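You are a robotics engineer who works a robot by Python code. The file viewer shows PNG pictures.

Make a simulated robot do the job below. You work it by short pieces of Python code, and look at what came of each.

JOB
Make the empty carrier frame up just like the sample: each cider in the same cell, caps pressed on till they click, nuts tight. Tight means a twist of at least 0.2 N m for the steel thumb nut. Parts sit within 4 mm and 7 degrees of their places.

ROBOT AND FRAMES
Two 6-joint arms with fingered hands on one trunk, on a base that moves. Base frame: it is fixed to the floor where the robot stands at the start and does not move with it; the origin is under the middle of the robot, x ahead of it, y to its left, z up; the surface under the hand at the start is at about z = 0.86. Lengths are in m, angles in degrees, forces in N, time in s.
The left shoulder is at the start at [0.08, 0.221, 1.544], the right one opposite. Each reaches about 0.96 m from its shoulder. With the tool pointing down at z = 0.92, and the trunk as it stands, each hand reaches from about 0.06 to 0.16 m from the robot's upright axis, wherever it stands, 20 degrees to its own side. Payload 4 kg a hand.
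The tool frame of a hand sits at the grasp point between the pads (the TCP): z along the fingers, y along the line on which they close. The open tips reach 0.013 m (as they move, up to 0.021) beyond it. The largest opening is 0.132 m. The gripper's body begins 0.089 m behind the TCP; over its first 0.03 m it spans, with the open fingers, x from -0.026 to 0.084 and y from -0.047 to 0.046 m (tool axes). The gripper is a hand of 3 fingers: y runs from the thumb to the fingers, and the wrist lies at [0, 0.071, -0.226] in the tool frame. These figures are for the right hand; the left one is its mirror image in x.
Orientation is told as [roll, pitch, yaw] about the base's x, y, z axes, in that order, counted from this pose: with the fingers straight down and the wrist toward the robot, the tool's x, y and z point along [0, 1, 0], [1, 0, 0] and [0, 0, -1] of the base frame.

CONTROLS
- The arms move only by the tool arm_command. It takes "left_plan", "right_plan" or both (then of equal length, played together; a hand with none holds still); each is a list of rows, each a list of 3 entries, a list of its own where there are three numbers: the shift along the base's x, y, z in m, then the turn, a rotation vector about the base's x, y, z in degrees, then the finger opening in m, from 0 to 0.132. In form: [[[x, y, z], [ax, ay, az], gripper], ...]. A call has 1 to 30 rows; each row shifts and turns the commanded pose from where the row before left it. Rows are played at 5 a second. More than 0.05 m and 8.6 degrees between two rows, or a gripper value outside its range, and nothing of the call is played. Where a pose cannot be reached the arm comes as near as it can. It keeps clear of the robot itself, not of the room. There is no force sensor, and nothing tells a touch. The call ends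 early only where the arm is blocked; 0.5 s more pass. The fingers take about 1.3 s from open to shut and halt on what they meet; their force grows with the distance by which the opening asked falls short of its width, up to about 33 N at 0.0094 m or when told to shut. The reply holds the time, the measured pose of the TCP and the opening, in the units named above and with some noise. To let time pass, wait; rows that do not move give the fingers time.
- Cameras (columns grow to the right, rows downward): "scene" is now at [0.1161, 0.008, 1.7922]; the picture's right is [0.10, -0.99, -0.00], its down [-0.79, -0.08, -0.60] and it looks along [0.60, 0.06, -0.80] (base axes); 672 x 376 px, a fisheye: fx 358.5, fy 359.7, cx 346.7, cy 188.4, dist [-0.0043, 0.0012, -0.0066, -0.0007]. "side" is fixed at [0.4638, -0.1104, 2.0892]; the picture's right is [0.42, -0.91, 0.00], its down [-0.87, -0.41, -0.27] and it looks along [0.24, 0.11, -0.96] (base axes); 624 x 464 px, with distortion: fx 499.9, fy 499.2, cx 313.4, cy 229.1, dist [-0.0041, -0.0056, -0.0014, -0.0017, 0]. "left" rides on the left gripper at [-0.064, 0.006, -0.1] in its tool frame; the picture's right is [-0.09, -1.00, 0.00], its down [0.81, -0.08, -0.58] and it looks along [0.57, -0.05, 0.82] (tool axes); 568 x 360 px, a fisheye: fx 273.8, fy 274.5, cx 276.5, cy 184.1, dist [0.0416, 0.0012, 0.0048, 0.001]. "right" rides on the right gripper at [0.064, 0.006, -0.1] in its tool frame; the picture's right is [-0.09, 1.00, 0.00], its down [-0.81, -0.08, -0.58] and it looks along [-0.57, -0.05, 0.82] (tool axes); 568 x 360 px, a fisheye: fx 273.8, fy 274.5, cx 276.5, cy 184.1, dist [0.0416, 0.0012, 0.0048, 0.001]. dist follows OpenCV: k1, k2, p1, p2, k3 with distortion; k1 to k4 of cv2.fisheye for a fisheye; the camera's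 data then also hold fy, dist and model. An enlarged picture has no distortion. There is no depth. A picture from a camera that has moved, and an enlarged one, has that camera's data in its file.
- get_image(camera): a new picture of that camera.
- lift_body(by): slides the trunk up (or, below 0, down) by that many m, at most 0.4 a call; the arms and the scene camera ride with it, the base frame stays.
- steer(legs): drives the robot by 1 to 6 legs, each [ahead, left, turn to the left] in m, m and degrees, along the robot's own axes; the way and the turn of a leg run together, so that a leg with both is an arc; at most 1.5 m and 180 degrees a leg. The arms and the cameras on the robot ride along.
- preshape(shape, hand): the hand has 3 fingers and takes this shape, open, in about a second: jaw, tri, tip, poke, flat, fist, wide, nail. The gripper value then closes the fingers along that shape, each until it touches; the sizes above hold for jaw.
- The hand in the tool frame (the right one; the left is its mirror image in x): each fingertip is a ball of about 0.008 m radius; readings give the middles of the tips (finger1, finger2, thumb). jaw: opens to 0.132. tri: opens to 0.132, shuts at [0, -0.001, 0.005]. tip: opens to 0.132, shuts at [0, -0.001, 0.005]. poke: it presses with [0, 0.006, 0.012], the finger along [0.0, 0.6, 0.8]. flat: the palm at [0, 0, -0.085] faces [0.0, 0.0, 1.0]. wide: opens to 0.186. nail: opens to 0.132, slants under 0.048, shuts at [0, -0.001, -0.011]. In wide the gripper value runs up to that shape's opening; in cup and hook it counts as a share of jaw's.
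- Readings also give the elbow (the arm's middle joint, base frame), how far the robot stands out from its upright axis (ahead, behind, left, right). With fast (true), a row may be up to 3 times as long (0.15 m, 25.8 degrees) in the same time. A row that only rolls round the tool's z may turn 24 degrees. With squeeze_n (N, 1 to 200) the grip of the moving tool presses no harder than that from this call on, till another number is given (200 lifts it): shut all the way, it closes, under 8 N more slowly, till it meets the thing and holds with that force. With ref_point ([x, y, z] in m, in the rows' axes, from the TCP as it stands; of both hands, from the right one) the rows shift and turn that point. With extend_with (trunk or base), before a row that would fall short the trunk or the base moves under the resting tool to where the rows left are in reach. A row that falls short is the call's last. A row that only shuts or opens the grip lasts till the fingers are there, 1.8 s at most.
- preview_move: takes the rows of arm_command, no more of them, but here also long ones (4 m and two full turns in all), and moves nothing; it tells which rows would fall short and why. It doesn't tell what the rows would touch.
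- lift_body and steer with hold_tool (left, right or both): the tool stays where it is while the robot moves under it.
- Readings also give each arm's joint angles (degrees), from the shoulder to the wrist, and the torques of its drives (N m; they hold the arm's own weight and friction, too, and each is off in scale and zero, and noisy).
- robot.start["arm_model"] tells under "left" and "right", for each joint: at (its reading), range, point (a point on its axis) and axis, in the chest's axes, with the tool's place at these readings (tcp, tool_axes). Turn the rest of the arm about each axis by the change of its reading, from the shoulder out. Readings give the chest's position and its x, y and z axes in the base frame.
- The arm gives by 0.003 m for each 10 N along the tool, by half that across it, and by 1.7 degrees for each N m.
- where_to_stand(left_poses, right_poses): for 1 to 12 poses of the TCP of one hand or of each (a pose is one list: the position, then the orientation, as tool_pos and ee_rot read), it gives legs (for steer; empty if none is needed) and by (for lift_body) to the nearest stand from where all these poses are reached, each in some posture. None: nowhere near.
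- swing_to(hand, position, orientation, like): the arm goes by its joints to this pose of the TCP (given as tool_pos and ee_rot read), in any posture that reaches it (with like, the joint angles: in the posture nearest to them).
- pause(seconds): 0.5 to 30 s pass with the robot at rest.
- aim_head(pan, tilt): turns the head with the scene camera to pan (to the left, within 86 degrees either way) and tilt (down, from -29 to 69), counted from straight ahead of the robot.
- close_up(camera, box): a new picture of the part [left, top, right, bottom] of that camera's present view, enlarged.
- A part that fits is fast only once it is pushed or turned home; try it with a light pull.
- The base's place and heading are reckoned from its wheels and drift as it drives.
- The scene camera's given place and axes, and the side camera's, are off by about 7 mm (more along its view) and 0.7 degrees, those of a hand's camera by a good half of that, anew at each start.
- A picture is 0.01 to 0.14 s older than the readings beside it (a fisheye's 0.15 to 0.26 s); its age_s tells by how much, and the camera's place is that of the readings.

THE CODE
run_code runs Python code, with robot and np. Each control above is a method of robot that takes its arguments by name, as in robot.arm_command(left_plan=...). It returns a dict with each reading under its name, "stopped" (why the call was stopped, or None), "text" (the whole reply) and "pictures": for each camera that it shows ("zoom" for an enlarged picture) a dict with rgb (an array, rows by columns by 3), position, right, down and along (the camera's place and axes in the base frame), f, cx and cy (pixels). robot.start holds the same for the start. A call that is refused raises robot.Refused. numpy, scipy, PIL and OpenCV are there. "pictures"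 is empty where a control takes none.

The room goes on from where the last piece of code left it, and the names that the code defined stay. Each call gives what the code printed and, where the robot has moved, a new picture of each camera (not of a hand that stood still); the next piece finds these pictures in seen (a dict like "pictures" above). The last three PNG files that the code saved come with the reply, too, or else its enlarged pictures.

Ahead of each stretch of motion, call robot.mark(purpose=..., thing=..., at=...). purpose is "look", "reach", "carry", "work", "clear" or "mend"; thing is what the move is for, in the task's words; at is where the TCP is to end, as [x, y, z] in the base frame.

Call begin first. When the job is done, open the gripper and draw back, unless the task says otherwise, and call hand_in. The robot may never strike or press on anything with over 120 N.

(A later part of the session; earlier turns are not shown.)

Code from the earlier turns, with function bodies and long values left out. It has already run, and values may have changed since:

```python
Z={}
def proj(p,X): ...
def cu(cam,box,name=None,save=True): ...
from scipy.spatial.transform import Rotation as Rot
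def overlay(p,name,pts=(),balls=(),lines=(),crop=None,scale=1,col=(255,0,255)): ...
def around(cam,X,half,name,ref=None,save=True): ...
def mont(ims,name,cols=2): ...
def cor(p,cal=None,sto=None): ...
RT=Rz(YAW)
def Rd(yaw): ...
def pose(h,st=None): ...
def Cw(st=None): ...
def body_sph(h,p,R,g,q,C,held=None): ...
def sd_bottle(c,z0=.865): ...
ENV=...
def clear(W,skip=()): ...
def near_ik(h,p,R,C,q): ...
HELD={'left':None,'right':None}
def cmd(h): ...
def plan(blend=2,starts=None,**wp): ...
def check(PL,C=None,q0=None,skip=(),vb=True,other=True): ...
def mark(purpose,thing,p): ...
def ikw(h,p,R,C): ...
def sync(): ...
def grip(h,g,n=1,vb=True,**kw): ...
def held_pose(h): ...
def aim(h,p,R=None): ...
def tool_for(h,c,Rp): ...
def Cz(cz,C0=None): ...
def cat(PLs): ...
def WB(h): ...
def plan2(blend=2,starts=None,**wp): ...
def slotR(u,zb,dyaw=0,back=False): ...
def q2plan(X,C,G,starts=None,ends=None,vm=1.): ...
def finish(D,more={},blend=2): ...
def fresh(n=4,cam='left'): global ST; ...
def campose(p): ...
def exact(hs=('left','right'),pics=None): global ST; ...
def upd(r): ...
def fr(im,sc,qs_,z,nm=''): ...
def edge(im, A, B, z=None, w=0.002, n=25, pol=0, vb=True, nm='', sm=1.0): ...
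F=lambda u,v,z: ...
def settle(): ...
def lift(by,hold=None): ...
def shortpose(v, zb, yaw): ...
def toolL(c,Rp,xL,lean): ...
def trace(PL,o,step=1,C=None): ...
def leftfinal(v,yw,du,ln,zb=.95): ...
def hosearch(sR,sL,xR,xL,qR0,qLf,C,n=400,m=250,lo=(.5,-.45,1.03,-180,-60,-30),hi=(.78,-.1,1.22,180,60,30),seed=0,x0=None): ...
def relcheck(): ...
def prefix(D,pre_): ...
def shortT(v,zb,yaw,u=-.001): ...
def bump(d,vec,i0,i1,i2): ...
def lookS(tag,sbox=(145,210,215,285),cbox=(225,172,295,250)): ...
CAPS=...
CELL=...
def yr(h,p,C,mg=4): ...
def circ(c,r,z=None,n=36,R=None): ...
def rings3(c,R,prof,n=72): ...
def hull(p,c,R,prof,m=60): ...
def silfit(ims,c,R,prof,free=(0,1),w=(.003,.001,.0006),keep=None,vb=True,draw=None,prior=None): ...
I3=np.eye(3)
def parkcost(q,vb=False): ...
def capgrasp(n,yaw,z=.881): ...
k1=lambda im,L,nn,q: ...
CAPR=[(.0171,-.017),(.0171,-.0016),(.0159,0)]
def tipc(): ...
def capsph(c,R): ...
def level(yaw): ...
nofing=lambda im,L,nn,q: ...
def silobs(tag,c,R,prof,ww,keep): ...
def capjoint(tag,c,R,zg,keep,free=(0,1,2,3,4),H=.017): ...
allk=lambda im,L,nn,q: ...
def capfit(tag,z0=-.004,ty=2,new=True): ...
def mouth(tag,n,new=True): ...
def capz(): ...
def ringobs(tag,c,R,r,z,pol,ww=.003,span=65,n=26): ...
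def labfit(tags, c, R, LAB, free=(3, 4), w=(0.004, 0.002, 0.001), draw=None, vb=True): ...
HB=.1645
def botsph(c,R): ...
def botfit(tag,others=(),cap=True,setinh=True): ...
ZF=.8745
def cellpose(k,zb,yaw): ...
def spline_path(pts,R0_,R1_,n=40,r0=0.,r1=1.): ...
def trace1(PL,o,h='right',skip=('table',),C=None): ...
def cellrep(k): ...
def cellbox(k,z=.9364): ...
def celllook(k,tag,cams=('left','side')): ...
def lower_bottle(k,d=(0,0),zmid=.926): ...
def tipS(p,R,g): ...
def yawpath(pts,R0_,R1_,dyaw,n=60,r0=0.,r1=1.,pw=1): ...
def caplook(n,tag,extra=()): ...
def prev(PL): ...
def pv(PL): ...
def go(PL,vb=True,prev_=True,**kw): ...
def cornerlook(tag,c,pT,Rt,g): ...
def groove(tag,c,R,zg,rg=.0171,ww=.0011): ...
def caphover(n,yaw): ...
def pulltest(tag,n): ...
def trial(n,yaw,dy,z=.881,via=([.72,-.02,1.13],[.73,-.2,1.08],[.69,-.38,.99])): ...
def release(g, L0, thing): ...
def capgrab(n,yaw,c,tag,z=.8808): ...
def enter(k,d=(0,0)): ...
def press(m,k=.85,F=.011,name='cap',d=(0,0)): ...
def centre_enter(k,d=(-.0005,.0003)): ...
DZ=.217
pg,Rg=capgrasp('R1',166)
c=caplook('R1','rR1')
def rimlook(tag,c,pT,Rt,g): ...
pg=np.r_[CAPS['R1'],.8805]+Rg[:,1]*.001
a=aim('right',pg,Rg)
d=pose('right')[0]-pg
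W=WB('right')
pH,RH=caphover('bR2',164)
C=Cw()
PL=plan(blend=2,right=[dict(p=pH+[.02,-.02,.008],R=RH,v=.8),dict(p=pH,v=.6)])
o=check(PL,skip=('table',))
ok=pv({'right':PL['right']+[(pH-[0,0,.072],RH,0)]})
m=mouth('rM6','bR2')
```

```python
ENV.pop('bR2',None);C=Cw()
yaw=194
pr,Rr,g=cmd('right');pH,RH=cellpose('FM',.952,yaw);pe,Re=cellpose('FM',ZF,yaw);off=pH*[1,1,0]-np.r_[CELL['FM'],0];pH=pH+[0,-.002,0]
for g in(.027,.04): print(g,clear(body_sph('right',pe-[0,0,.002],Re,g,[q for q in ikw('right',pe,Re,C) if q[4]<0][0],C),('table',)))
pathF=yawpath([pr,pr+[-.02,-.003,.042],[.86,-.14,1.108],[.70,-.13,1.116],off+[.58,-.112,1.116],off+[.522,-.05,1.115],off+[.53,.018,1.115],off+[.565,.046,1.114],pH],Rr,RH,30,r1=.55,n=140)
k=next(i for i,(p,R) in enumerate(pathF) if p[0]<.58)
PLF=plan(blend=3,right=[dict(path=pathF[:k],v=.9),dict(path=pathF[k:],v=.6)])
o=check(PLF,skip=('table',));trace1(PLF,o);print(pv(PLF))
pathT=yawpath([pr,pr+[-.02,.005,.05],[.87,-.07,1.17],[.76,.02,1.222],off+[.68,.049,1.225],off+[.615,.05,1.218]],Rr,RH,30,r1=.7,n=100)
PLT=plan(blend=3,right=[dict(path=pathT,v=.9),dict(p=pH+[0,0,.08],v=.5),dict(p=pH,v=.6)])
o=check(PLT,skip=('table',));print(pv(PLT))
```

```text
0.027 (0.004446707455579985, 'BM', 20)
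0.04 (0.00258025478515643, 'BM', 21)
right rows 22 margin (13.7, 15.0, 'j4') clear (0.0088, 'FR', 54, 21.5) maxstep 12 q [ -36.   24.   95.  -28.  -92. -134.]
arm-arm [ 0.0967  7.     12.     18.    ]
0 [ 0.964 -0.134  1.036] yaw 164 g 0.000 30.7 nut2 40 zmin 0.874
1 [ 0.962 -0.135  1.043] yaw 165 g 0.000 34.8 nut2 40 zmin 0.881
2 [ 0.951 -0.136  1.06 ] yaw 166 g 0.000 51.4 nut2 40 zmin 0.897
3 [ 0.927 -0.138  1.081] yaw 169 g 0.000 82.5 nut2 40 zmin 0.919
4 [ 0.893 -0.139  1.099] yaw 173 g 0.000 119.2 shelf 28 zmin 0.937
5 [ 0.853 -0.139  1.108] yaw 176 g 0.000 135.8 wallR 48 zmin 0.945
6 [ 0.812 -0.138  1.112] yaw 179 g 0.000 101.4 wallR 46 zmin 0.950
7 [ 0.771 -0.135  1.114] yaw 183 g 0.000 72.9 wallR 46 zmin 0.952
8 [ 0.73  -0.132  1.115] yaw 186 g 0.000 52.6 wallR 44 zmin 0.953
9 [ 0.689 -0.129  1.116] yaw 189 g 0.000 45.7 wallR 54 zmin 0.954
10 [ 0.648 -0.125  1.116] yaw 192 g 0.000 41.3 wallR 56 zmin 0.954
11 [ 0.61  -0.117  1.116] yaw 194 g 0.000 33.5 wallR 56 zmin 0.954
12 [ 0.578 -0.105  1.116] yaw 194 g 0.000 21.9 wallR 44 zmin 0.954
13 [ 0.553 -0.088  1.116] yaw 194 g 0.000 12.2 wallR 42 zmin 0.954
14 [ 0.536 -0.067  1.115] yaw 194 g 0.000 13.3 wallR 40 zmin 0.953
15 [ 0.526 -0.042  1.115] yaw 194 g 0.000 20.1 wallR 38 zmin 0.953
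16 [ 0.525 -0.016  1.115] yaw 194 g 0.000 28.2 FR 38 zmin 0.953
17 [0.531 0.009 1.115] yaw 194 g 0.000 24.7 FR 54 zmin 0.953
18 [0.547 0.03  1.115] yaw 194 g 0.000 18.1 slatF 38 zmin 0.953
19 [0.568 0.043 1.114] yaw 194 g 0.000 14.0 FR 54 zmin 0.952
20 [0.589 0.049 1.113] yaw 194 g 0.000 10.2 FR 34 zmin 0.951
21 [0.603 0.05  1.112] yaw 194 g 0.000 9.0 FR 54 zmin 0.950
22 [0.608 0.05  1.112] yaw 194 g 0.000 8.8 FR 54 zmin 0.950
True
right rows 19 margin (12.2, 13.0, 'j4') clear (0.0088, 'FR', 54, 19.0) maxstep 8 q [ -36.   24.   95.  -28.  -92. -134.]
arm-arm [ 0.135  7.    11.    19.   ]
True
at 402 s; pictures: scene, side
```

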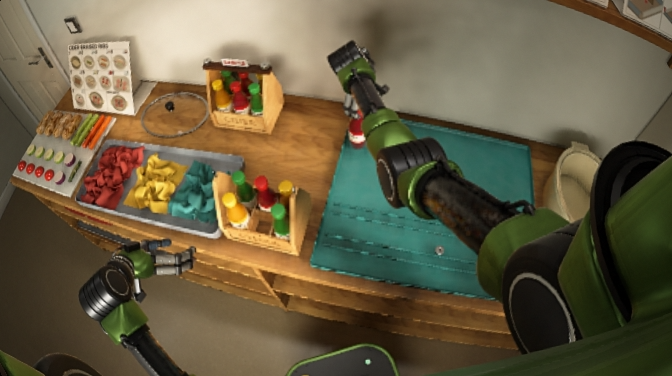

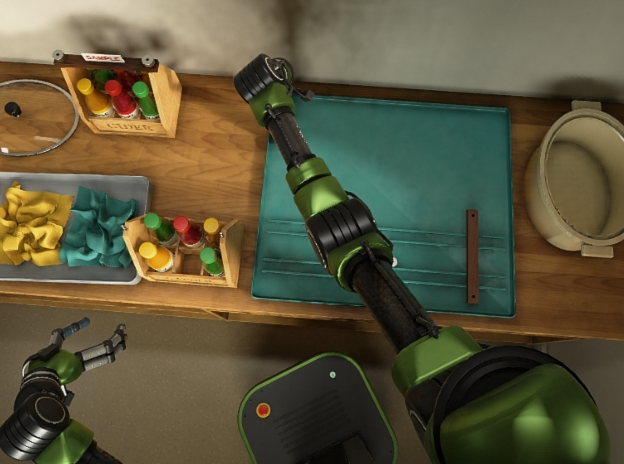

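```python
for y_ in(198,202,206):
    pe,Re=cellpose('FM',ZF,y_);print(y_,[clear(body_sph('right',pe-[0,0,.002],Re,g,[q for q in ikw('right',pe,Re,C) if q[4]<0][0],C),('table',)) for g in(.027,.04)])
yaw=202
pH,RH=cellpose('FM',.952,yaw);pe,Re=cellpose('FM',ZF,yaw);off=pH*[1,1,0]-np.r_[CELL['FM'],0];pH=pH+[-.001,-.002,0]
pathT=yawpath([pr,pr+[-.02,.005,.05],[.87,-.07,1.17],[.76,.02,1.224],off+[.68,.047,1.227],off+[.612,.049,1.22]],Rr,RH,38,r1=.7,n=100)
PLT=plan(blend=3,right=[dict(path=pathT,v=.9),dict(p=pH+[0,0,.08],v=.5),dict(p=pH,v=.6)])
o=check(PLT,skip=('table',));trace1({'right':PLT['right']},o);assert o['right']['cl'][0]>.007
mark('carry','berry cider',pe)
go(PLT);settle();botfit('B12',('scene',));cellrep('FM');celllook('FM','C9')
```

```text
198 [(0.005658260268984194, 'BM', 20), (0.004211703353943108, 'BM', 20)]
202 [(0.007282108434677359, 'BM', 20), (0.005884397730194137, 'BM', 20)]
206 [(0.009273989909878998, 'BM', 20), (0.008037714994008332, 'BM', 20)]
right rows 20 margin (13.9, 14.0, 'j4') clear (0.0088, 'FR', 54, 20.0) maxstep 8 q [ -35.   23.   96.  -24.  -89. -141.]
arm-arm [ 0.1357  7.     11.     20.    ]
0 [ 0.964 -0.134  1.036] yaw 164 g 0.000 30.7 nut2 40 zmin 0.874
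1 [ 0.962 -0.134  1.043] yaw 165 g 0.000 34.3 nut2 40 zmin 0.880
2 [ 0.955 -0.132  1.06 ] yaw 167 g 0.000 48.0 nut2 40 zmin 0.898
3 [ 0.941 -0.125  1.087] yaw 170 g 0.000 75.3 nut2 40 zmin 0.924
4 [ 0.921 -0.112  1.117] yaw 175 g 0.000 86.5 shelf 28 zmin 0.955
5 [ 0.898 -0.094  1.143] yaw 179 g 0.000 87.3 shelf 28 zmin 0.981
6 [ 0.874 -0.073  1.165] yaw 184 g 0.000 98.6 shelf 28 zmin 1.003
7 [ 0.848 -0.05   1.184] yaw 188 g 0.000 110.9 shelf 26 zmin 1.022
8 [ 0.821 -0.026  1.2  ] yaw 192 g 0.000 104.5 BR 48 zmin 1.038
9 [ 0.792 -0.003  1.213] yaw 197 g 0.000 77.2 BR 48 zmin 1.051
10 [0.76  0.017 1.222] yaw 200 g 0.000 55.4 BR 48 zmin 1.060
11 [0.725 0.034 1.226] yaw 201 g 0.000 30.0 BM 46 zmin 1.064
12 [0.688 0.044 1.226] yaw 202 g 0.000 23.8 BM 44 zmin 1.064
13 [0.652 0.05  1.222] yaw 202 g 0.000 20.0 BM 36 zmin 1.060
14 [0.626 0.051 1.213] yaw 202 g 0.000 15.6 BM 38 zmin 1.051
15 [0.611 0.051 1.196] yaw 202 g 0.000 19.1 BM 38 zmin 1.034
16 [0.607 0.051 1.174] yaw 202 g 0.000 19.8 FR 52 zmin 1.012
17 [0.607 0.051 1.149] yaw 202 g 0.000 11.8 FR 52 zmin 0.987
18 [0.607 0.051 1.129] yaw 202 g 0.000 9.4 FR 52 zmin 0.967
19 [0.607 0.051 1.117] yaw 202 g 0.000 9.3 FR 54 zmin 0.955
20 [0.607 0.051 1.112] yaw 202 g 0.000 8.8 FR 54 zmin 0.950
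right p [0.6055 0.05   1.1128] yaw -158.0 z [-0.065  0.015 -0.998] err mm [-1.1 -0.6  0.8] deg [-0.   0.2  0.1] g 0.0276 q [ -35.3   23.2   95.7  -23.3  -89.3 -141. ]
rB12c c [0.6035 0.0489 1.118 ] axis [ 0.002 -0.006  1.   ] zg -0.0049 n 47 26 med 0.054
tips centre [0.0017 0.0018] r 0.0209 tx -0.055 | top in tool [ 0.0006  0.0026 -0.005 ] axis [-0.033  0.054 -0.998] mid [0.0009 0.0021 0.0039]
['rB12'] top [0.6035 0.0489 1.118 ] axis [ 0.0011 -0.0017  1.    ] bottom [0.6033 0.0492 0.9535] LAB [ 0.0275 -0.0882 -0.1219] n [52] med 0.12
['scB12'] top [0.6052 0.0502 1.118 ] axis [ 0.0011 -0.0017  1.    ] bottom [0.605  0.0505 0.9535] LAB [ 0.0275 -0.0895 -0.1241] n [46] med 0.05
in tool [ 0.0006  0.0026 -0.005 ] [-0.0373  0.0534 -0.9979]
bottom - cell mm [-2.3 -1.7] zb 0.9535 tilt deg [ 0.07 -0.1 ] hand err [-1.3 -0.1  0.8]
at 408 s; pictures: scene, right, side, o1.png, o2.png, o3.png
```

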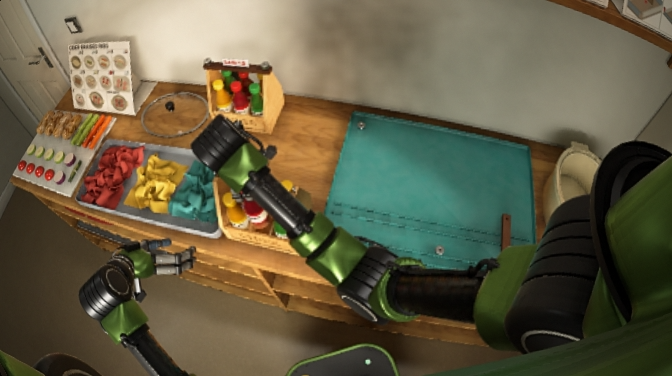

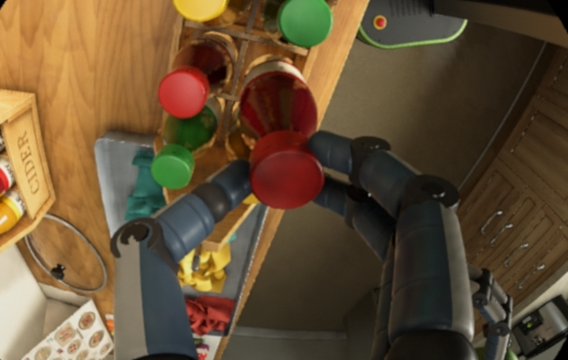

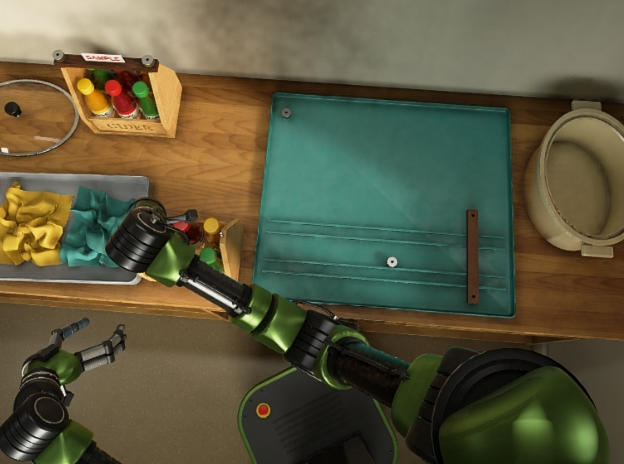

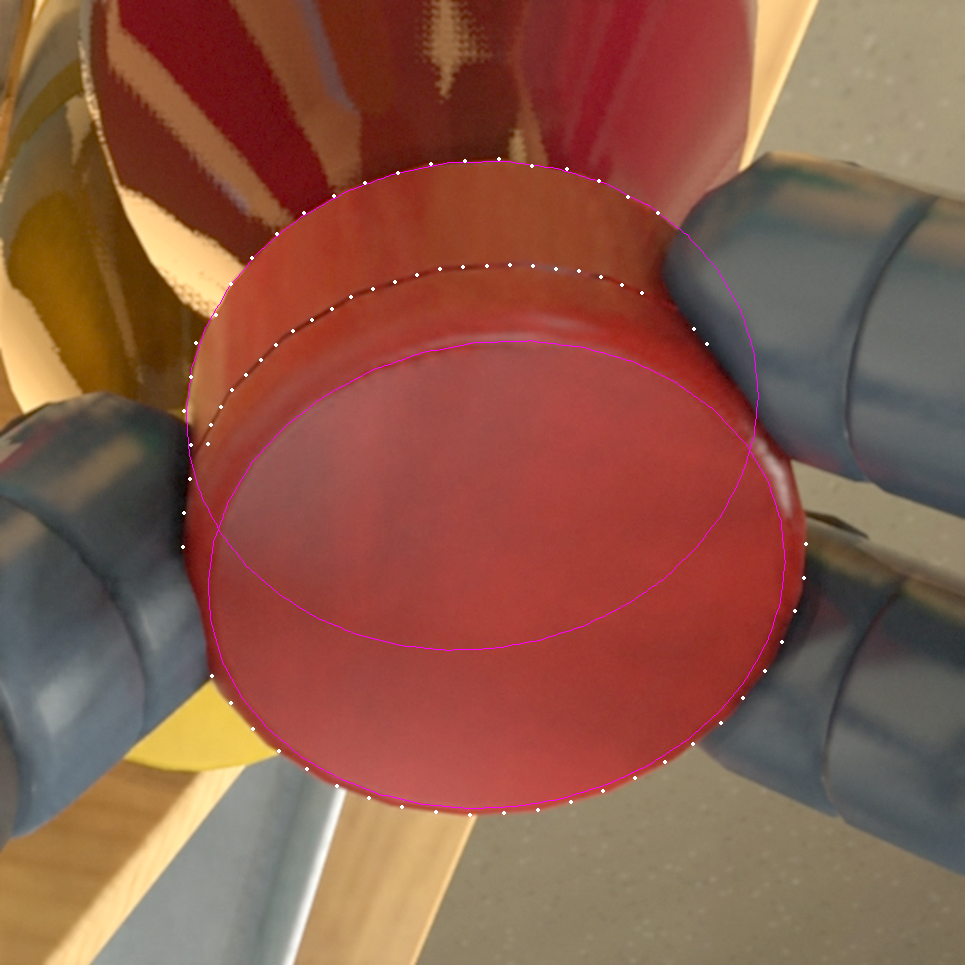

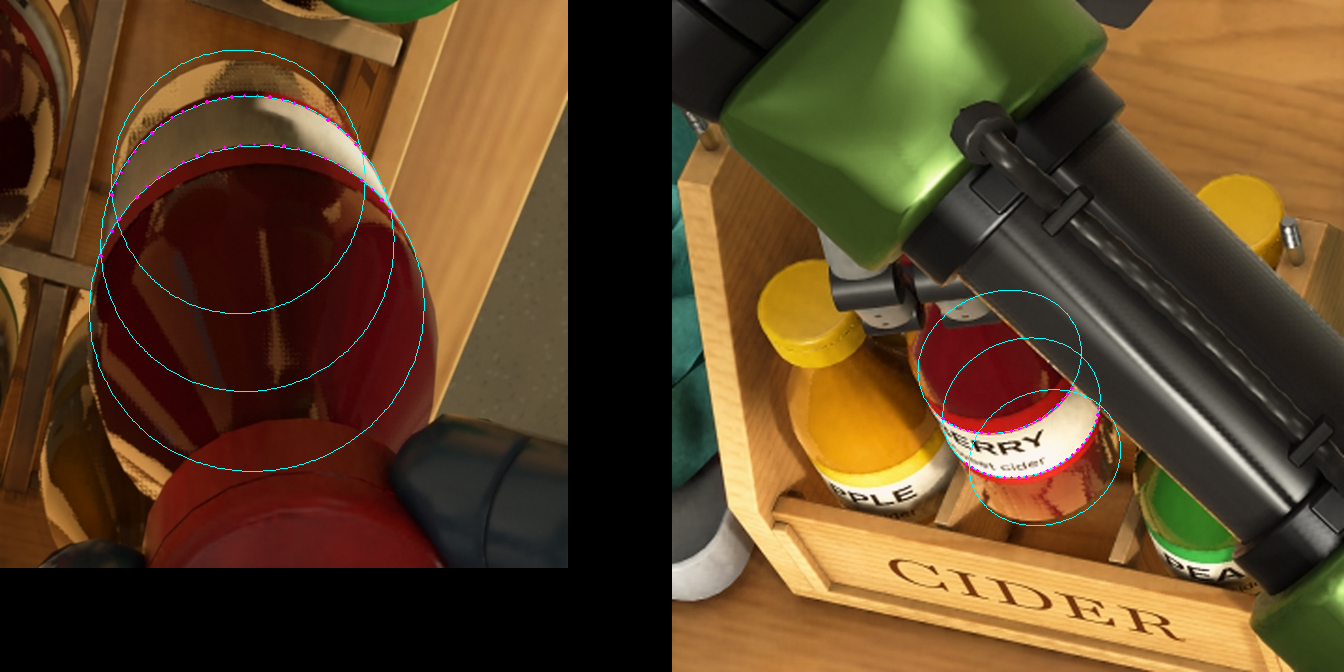

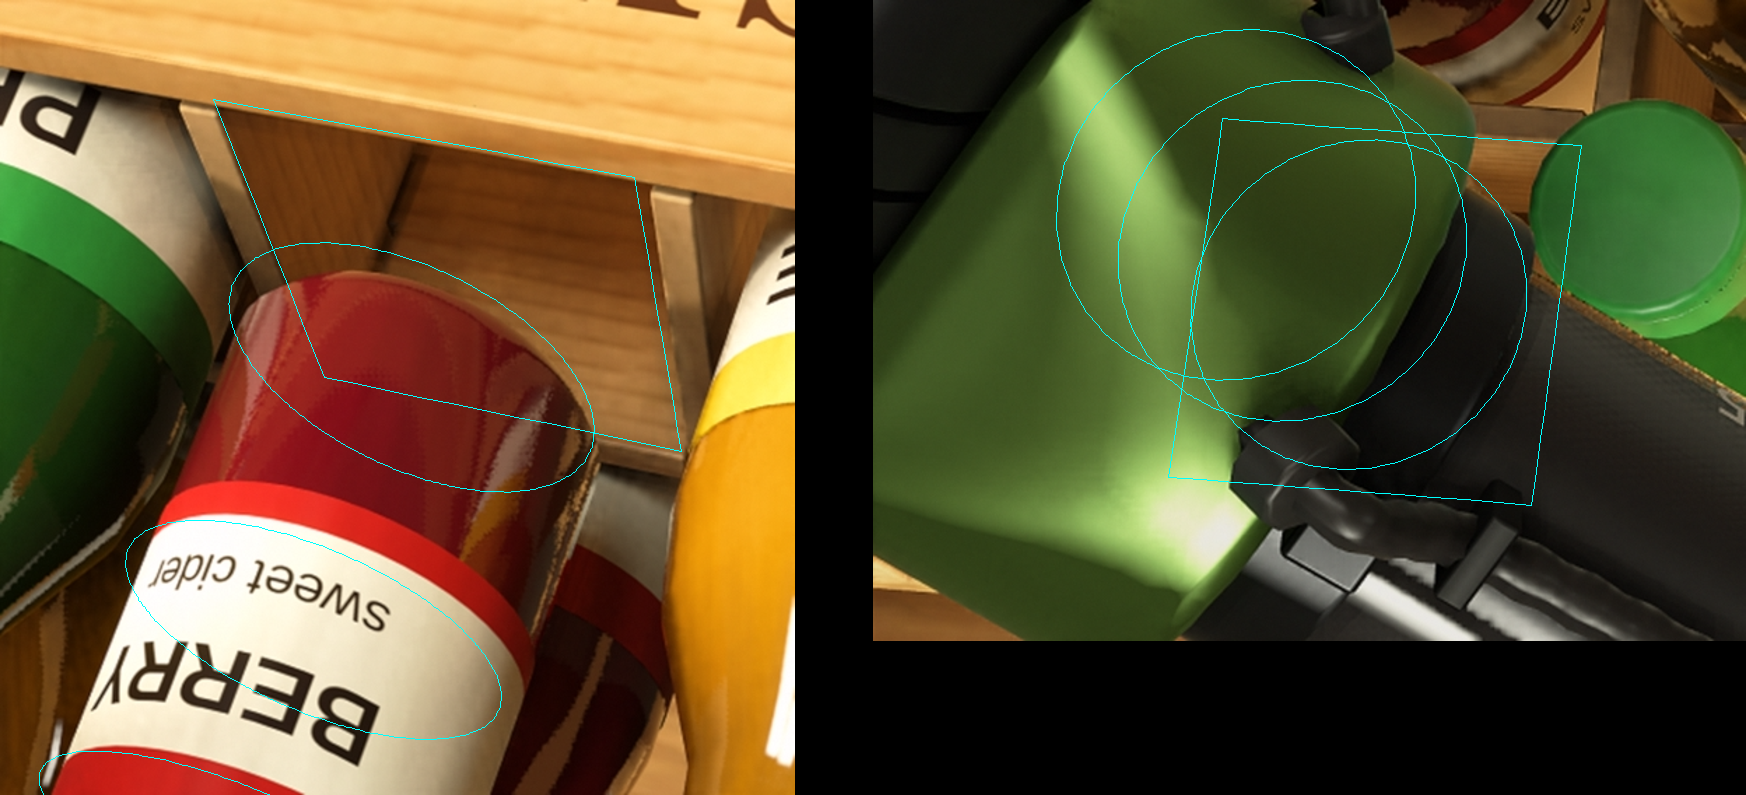

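```python
c,R=held_pose('right');e=(c-R[:,2]*HB)[:2]-CELL['FM']
pT,Rt=tool_for('right',np.r_[CELL['FM']+[-.0006,-.0006],.944+HB],Rot.from_rotvec(np.cross(R[:,2],[0,0,1])).as_matrix()@R)
a=aim('right',pT,Rt)
go(plan(blend=1,right=[dict(**a,v=.2,n=1.5)]),vb=False);cellrep('FM')
c,R=held_pose('right');e=(c-R[:,2]*HB)[:2]-CELL['FM']
if np.abs(e).max()<.0028: print(enter('FM',d=-e*.5))
cu('side',(425,200,535,310),'sHa',False);overlay(cor(Z['sHa']),'o1',scale=1.7)
cu('side',(48,40,168,80),'sHs',False);overlay(cor(Z['sHs']),'o2',scale=2)
cu('left',(295,215,405,275),'lHs',False);overlay(cor(Z['lHs']),'o3',scale=2)
```

```text
bottom - cell mm [-0.8  0.5] zb 0.9434 tilt deg [ 0.18 -0.11] hand err [-1.   0.7  0.2]
bottom - cell mm [-0.2 -0.3] zb 0.9248 tilt deg [ 0.07 -0.07] hand err [-1.1  0.3 -1. ]
bottom - cell mm [-0.9  0.9] zb 0.8755 tilt deg [ 0.23 -0.16] hand err [-1.6  1.   3. ]
True
at 411 s; pictures: scene, right, side, o1.png, o2.png, o3.png
```

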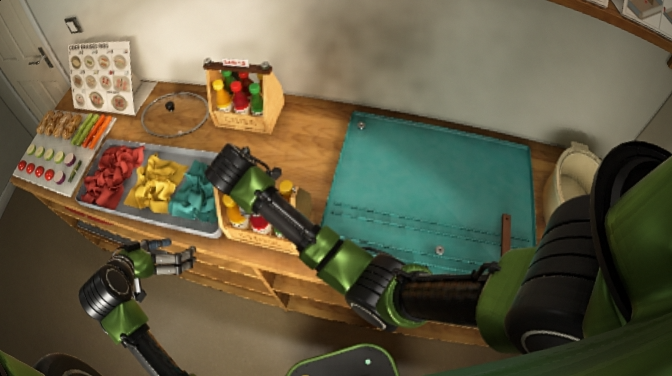

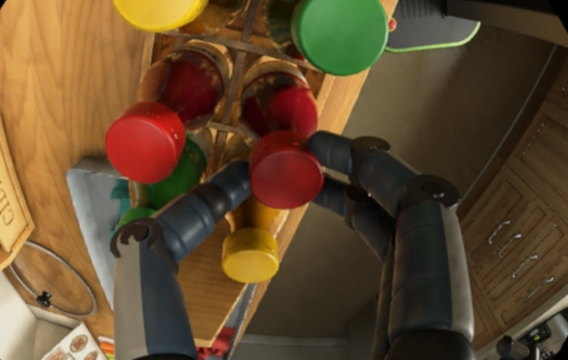

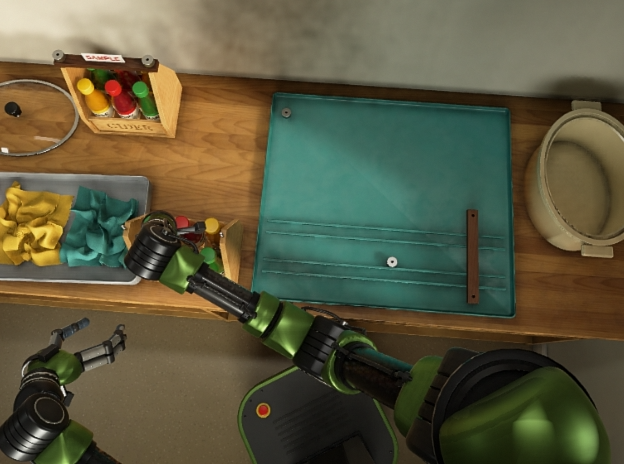

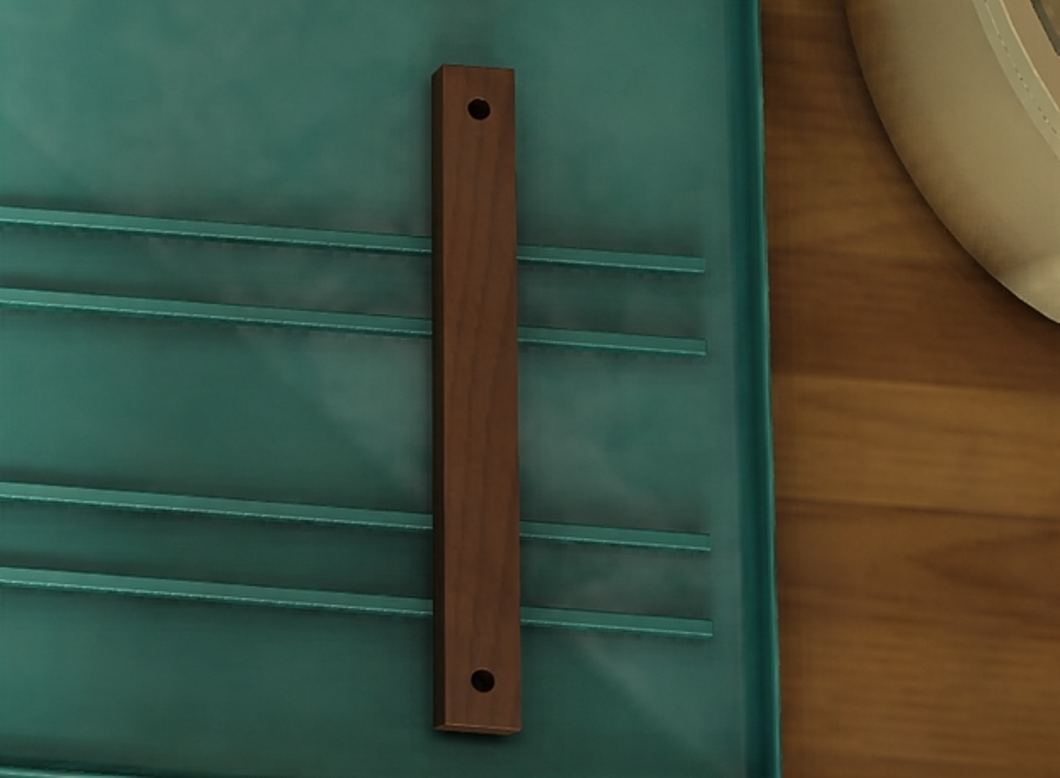

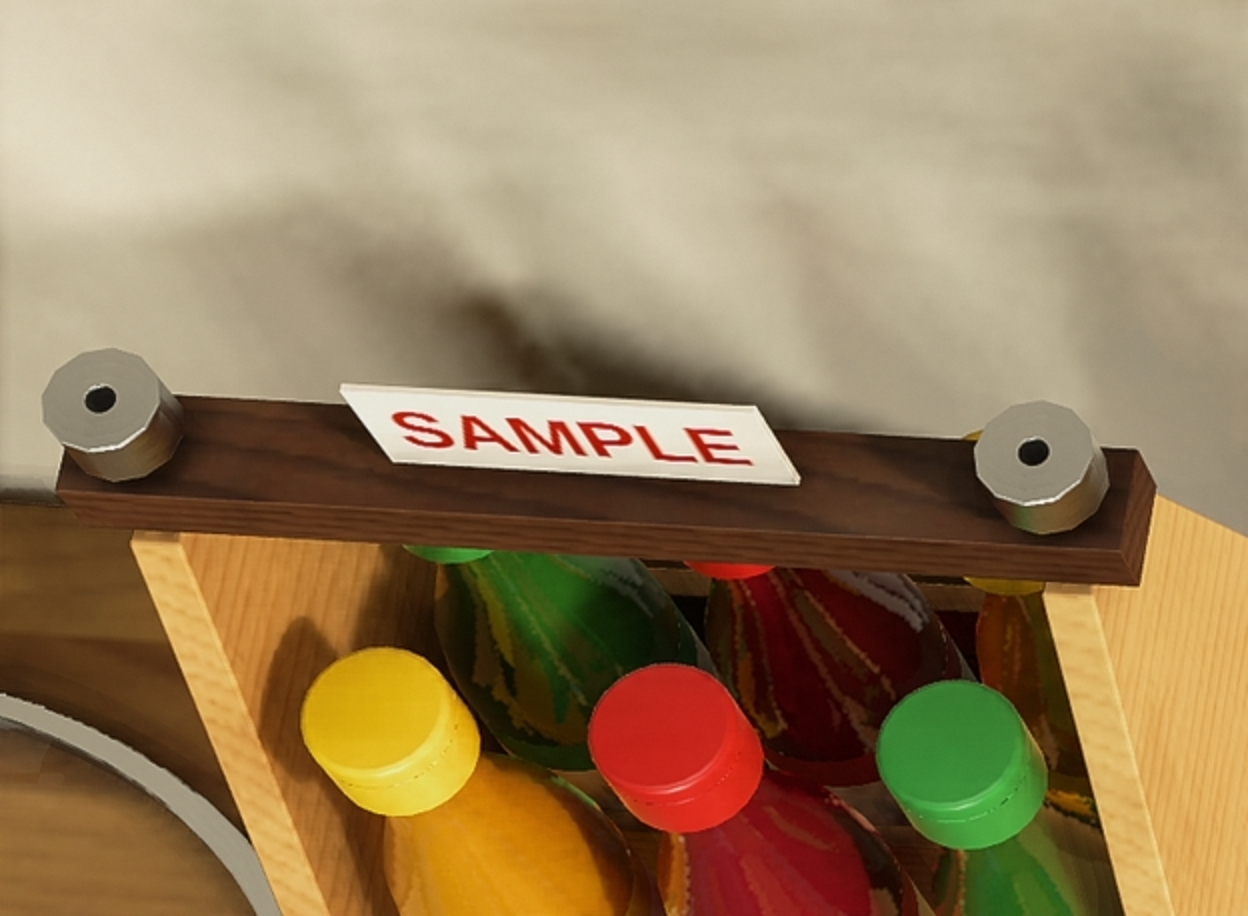

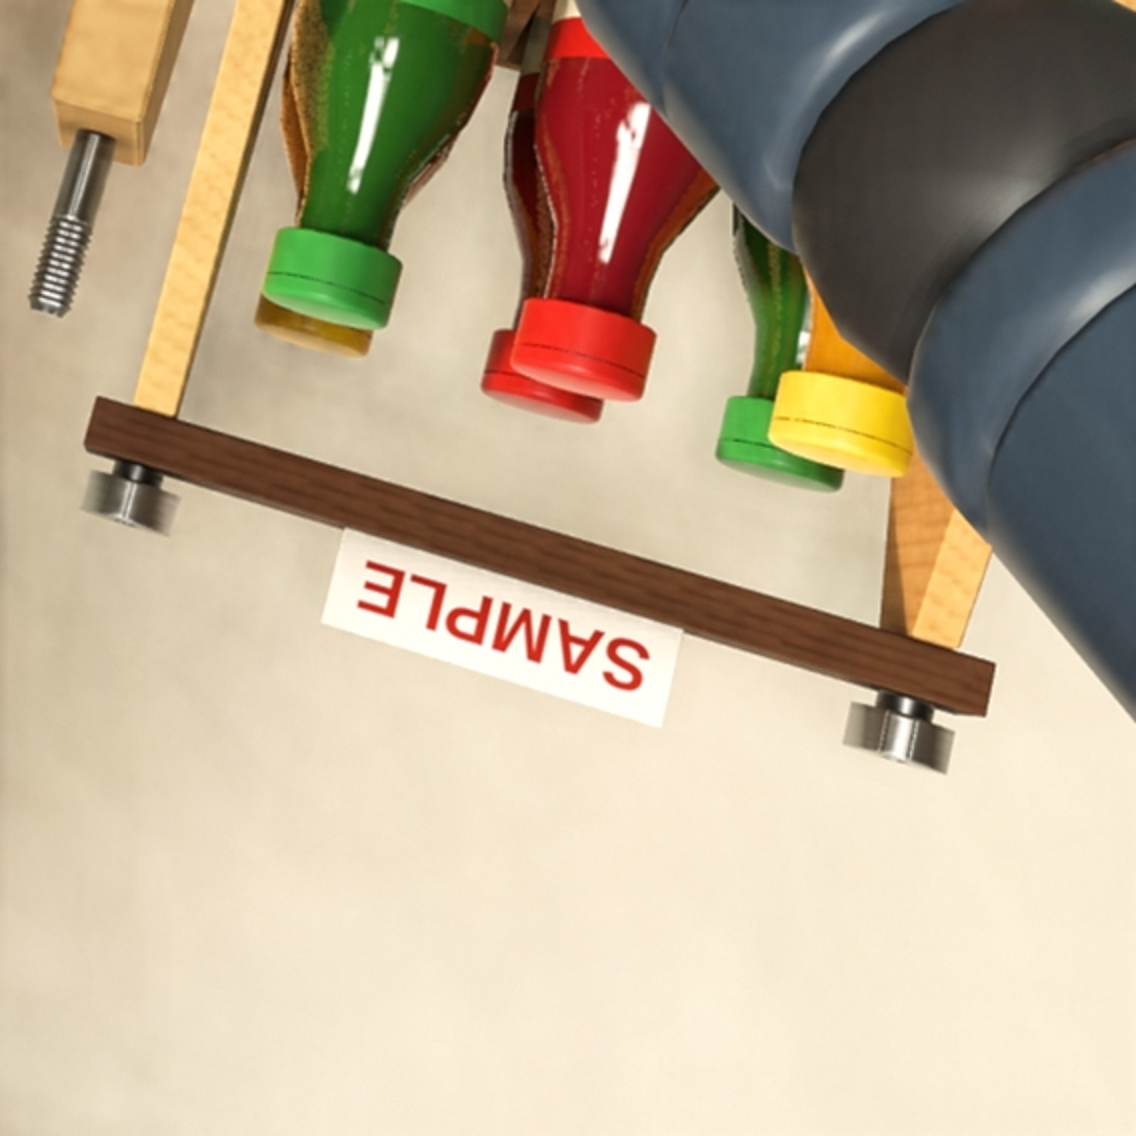

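```python
ENV['FM']=sd_bottle(CELL['FM'],ZF);HELD['right']=None
HOLE=[(.00375,0)];hs_=[];dr=[]
for nm,xy_ in(('far',(.7867,-.6297)),('near',(.5827,-.6294))):
    around('side',RT@np.r_[xy_,.8868],9,'sh'+nm,save=False)
    hs_.append(silfit(['sh'+nm],np.r_[xy_,.8868],I3,HOLE,free=(0,1,6),w=(.002,.001,.0005),draw=dr)[0])
mont(dr,'o1');hc=(hs_[0]+hs_[1])/2;hd=hs_[0]-hs_[1];hy=np.degrees(np.arctan2(hd[1],hd[0]));print(hc,np.linalg.norm(hd),hy)
C=Cw();pr,Rr,_=cmd('right');pUp=pr+[-.001,0,.05]
Rg=Rd(90+hy);pg=np.r_[hc[:2],.8845]+Rg[:,1]*.0005;pHv=pg+[0,0,.04]
path=yawpath([pUp,[.635,.015,1.128],[.69,-.08,1.135],[.735,-.3,1.06],[.72,-.52,.985],pHv+[0,0,.012]],Rr,Rg,-112,r0=.03)
PL=plan2(blend=2,starts={'right':(pr,Rr,.040)},right=[dict(p=pUp,g=.040,v=.8),dict(path=path,g=.05),dict(p=pHv,v=.6)]);L=PL['right']
o=check(PL,skip=('table',));trace1({'right':L[:10]},o);print(pv({'right':L+[(pg,Rg,.05)]}))
```

```text
['shfar'] c [ 0.7866 -0.6294  0.8868] axis [0. 0. 1.] r 0.0037 med res mm 0.05 inl 60 / 60
['shnear'] c [ 0.5828 -0.6296  0.8868] axis [0. 0. 1.] r 0.0038 med res mm 0.04 inl 60 / 60
[ 0.6847 -0.6295  0.8868] 0.20383880843297636 0.051839364471038075
right rows 21 margin (15.9, 7.0, 'j4') clear (0.0026, 'FM', 15, 0.0) maxstep 6 q [  50.   -4.   98.  -38.  -81. -108.]
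arm-arm [ 0.1271  7.     11.      2.    ]
0 [0.609 0.052 1.032] yaw 202 g 0.040 2.6 FM 15 zmin 1.018
1 [0.609 0.052 1.041] yaw 202 g 0.040 2.8 FM 7 zmin 1.027
2 [0.61  0.05  1.067] yaw 202 g 0.040 17.4 FM 23 zmin 1.053
3 [0.62  0.036 1.102] yaw 200 g 0.040 48.1 BM 23 zmin 1.088
4 [0.639 0.008 1.127] yaw 195 g 0.041 42.5 wallR 7 zmin 1.113
5 [ 0.662 -0.028  1.138] yaw 188 g 0.042 26.2 wallR 7 zmin 1.124
6 [ 0.683 -0.067  1.136] yaw 181 g 0.042 26.7 wallR 15 zmin 1.119
7 [ 0.7   -0.108  1.128] yaw 174 g 0.043 47.5 wallR 15 zmin 1.113
8 [ 0.713 -0.149  1.115] yaw 168 g 0.043 76.8 wallR 14 zmin 1.102
9 [ 0.723 -0.191  1.101] yaw 161 g 0.044 110.5 wallR 13 zmin 1.087
True
at 411 s; pictures: scene, side, o1.png
```

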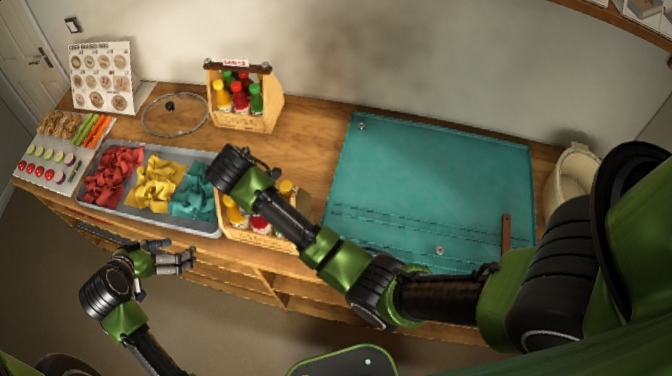

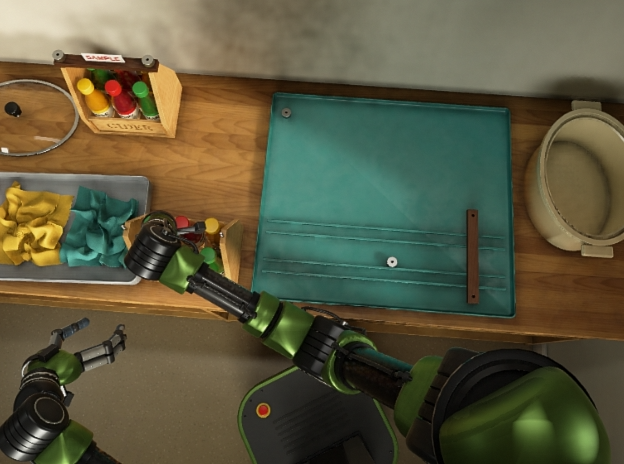

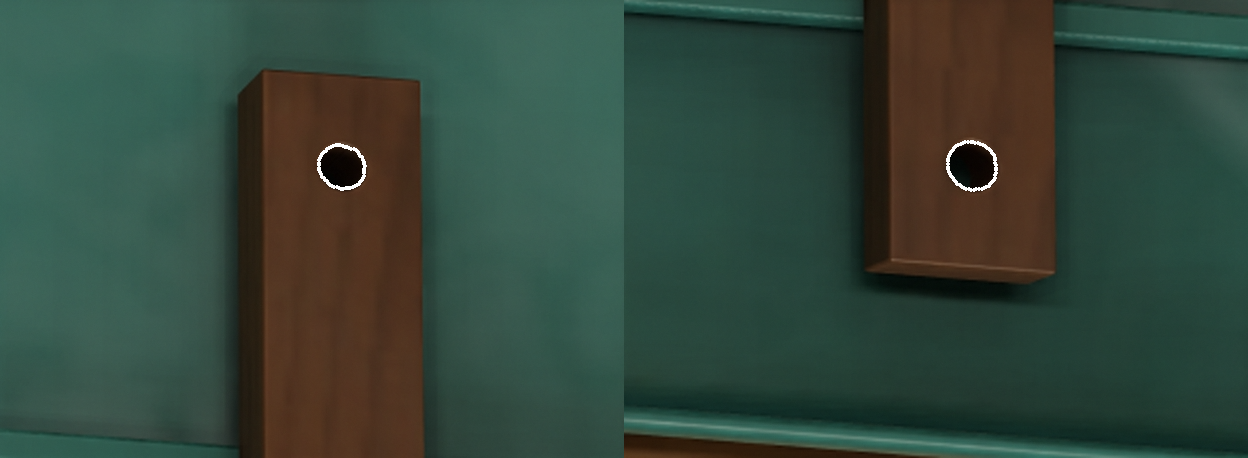

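```python
PL=plan2(blend=2,starts={'right':(pr,Rr,.040)},right=[dict(p=pUp,g=.040,v=.8),dict(path=path,g=.05),dict(p=pg+[0,0,.015],v=.7),dict(p=pg,v=.35)]);L=PL['right']
release(.04,L[:3],'berry cider')
mark('reach','handle',pg)
pl,Rl,gl=cmd('left');n=len(L)-2
go({'right':L[2:],'left':[(pl,Rl,min(.132,gl+i*.008)) for i in range(n)]})
d=pose('right')[0]-pg;print('off',d)
if np.linalg.norm(d)<.004: grip('right',0,squeeze_n=25);settle()
cu('right',[150,100,420,360],'rHa',False);overlay(cor(Z['rHa']),'o1',scale=1.7)
cu('side',(118,200,252,300),'sFr2',False);overlay(cor(Z['sFr2']),'o2',scale=1.7)
```

```text
right p [ 0.6831 -0.6285  0.8857] yaw 90.0 z [ 0.002  0.001 -1.   ] err mm [-1.6  0.5  1.2] deg [ 0.  -0.1 -0. ] g 0.0489 q [  50.5   -4.    91.3  -38.6  -75.2 -103.6]
left p [0.4291 0.153  1.108 ] yaw -100.9 z [ 0.643 -0.295 -0.707] err mm [-0.1  1.3  3.3] deg [-0.  -0.1 -0.1] g 0.1319 q [  24.5  -16.5  131.8   17.1  -72.1 -134. ]
off [-0.0016  0.0005  0.0012]
right p [ 0.6831 -0.6285  0.8857] yaw 90.0 z [ 0.002  0.001 -1.   ] err mm [-1.6  0.4  1.2] deg [ 0.1 -0.1 -0. ] g 0.0232 q [  50.5   -4.    91.3  -38.6  -75.2 -103.6]
  tips [[0.0123, 0.0179, 0.0045], [-0.012, 0.0182, 0.0045], [0.0, -0.0186, 0.0029]]
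at 420 s; pictures: scene, right, left, side, o1.png, o2.png
```

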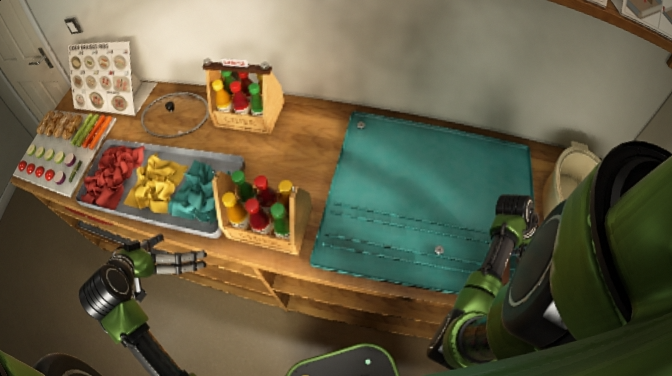

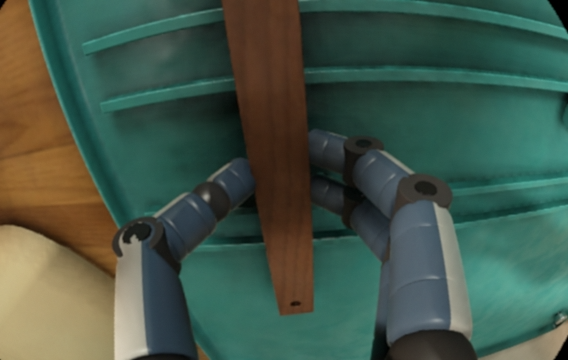

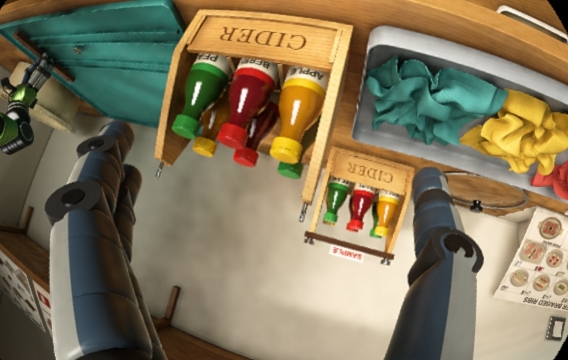

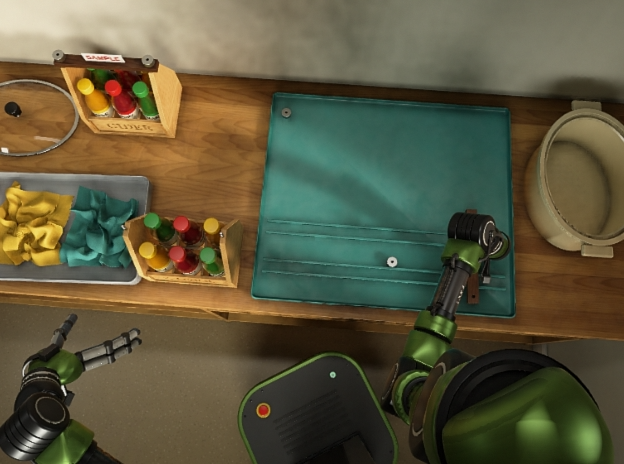

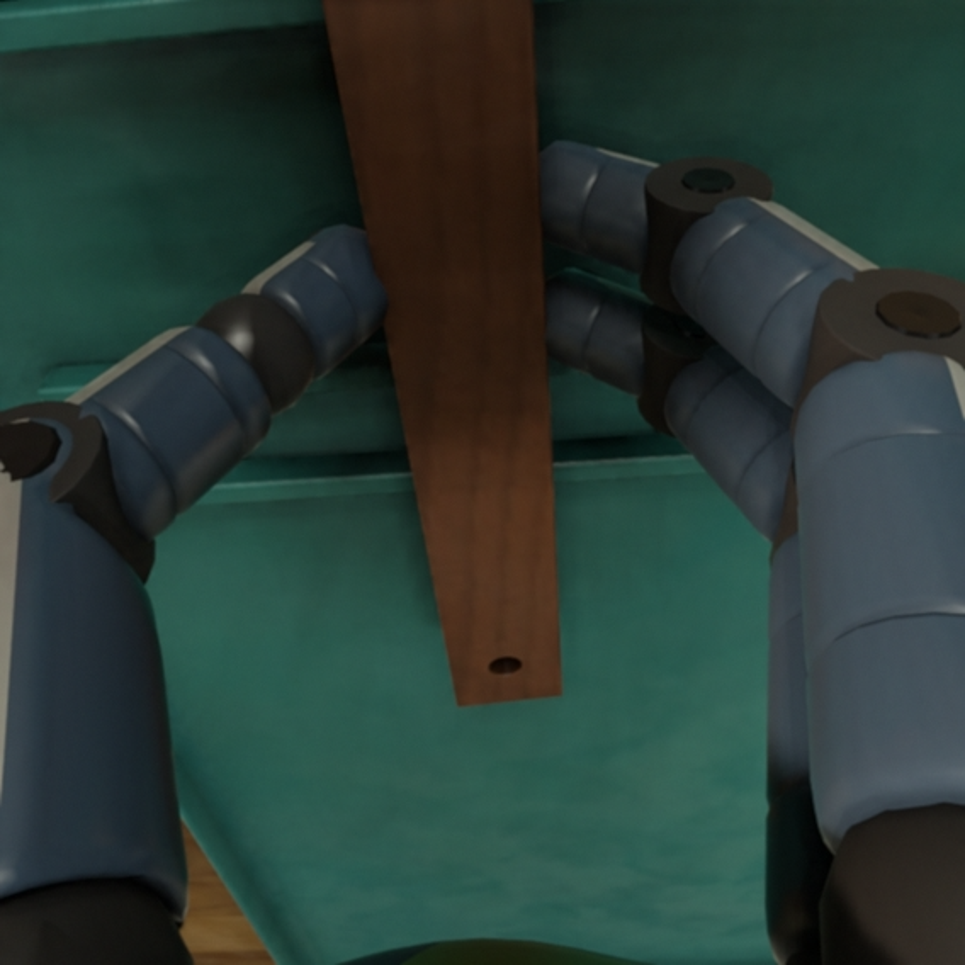

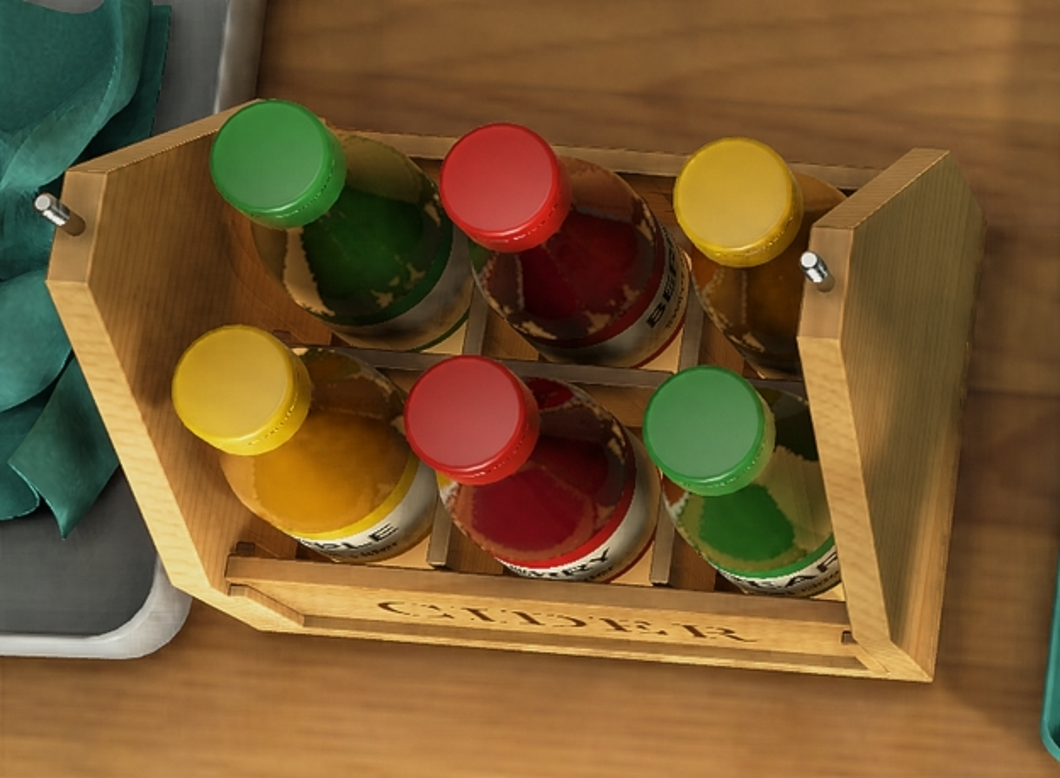

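```python
dr=[]
for k in CELL:
    nom=F({'F':-.033,'B':.033}[k[0]],{'L':.066,'M':0,'R':-.066}[k[1]],1.039)
    around('side',RT@(nom-[0,0,.008]),14,'sc'+k,save=False);around('scene',RT@(nom-[0,0,.008]),14,'cc'+k,save=False)
    a=silfit(['sc'+k],nom,I3,CAPR,w=(.003,.0015,.0006),draw=dr,vb=False)[0];b=silfit(['sc'+k,'cc'+k],a,I3,CAPR,free=(0,1,2),w=(.002,.001),vb=False,prior=[3,3,3])[0]
    print(k,'side',((a-nom)*1000).round(1),'both',((b-nom)*1000).round(1))
mont([i.resize((i.width*2//3,i.height*2//3)) for i in dr],'o1',3)
STUD={'R':np.array([.6396,-.0509,1.0986]),'L':np.array([.640,.1528,1.0986])};ims=[]
for k,s in STUD.items():
    for cam,hf in(('side',8),('scene',8),('left',16)):
        around(cam,RT@(s-[0,0,.008]),hf,cam[:2]+'St'+k,save=False);P=cor(Z[cam[:2]+'St'+k]);u,v=proj(P,RT@(s-[0,0,.01]))[0];h={'side':100,'scene':60,'left':200}[cam]
        ims.append(overlay(P,None,lines=[circ(s,.003,z) for z in(s[2],1.075)],crop=(int(u-h),int(v-h),int(u+h),int(v+h)),scale=300/h,col=(0,255,255)))
mont(ims,'o2',3)
```

```text
FL side [0.7 0.5 0. ] both [-0.  -0.4  3.1]
FM side [-2.7  1.2  0. ] both [-3.8  0.2  4.4]
FR side [-0.9  0.9  0. ] both [-1.5  0.2  3.7]
BL side [0.5 0.9 0. ] both [-0.2  0.4  2.4]
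BM side [-1.3  1.7  0. ] both [-1.8  1.1  2.3]
BR side [-0.6  1.2  0. ] both [-1.6  0.7  3.3]
at 420 s; pictures: o1.png, o2.png
```

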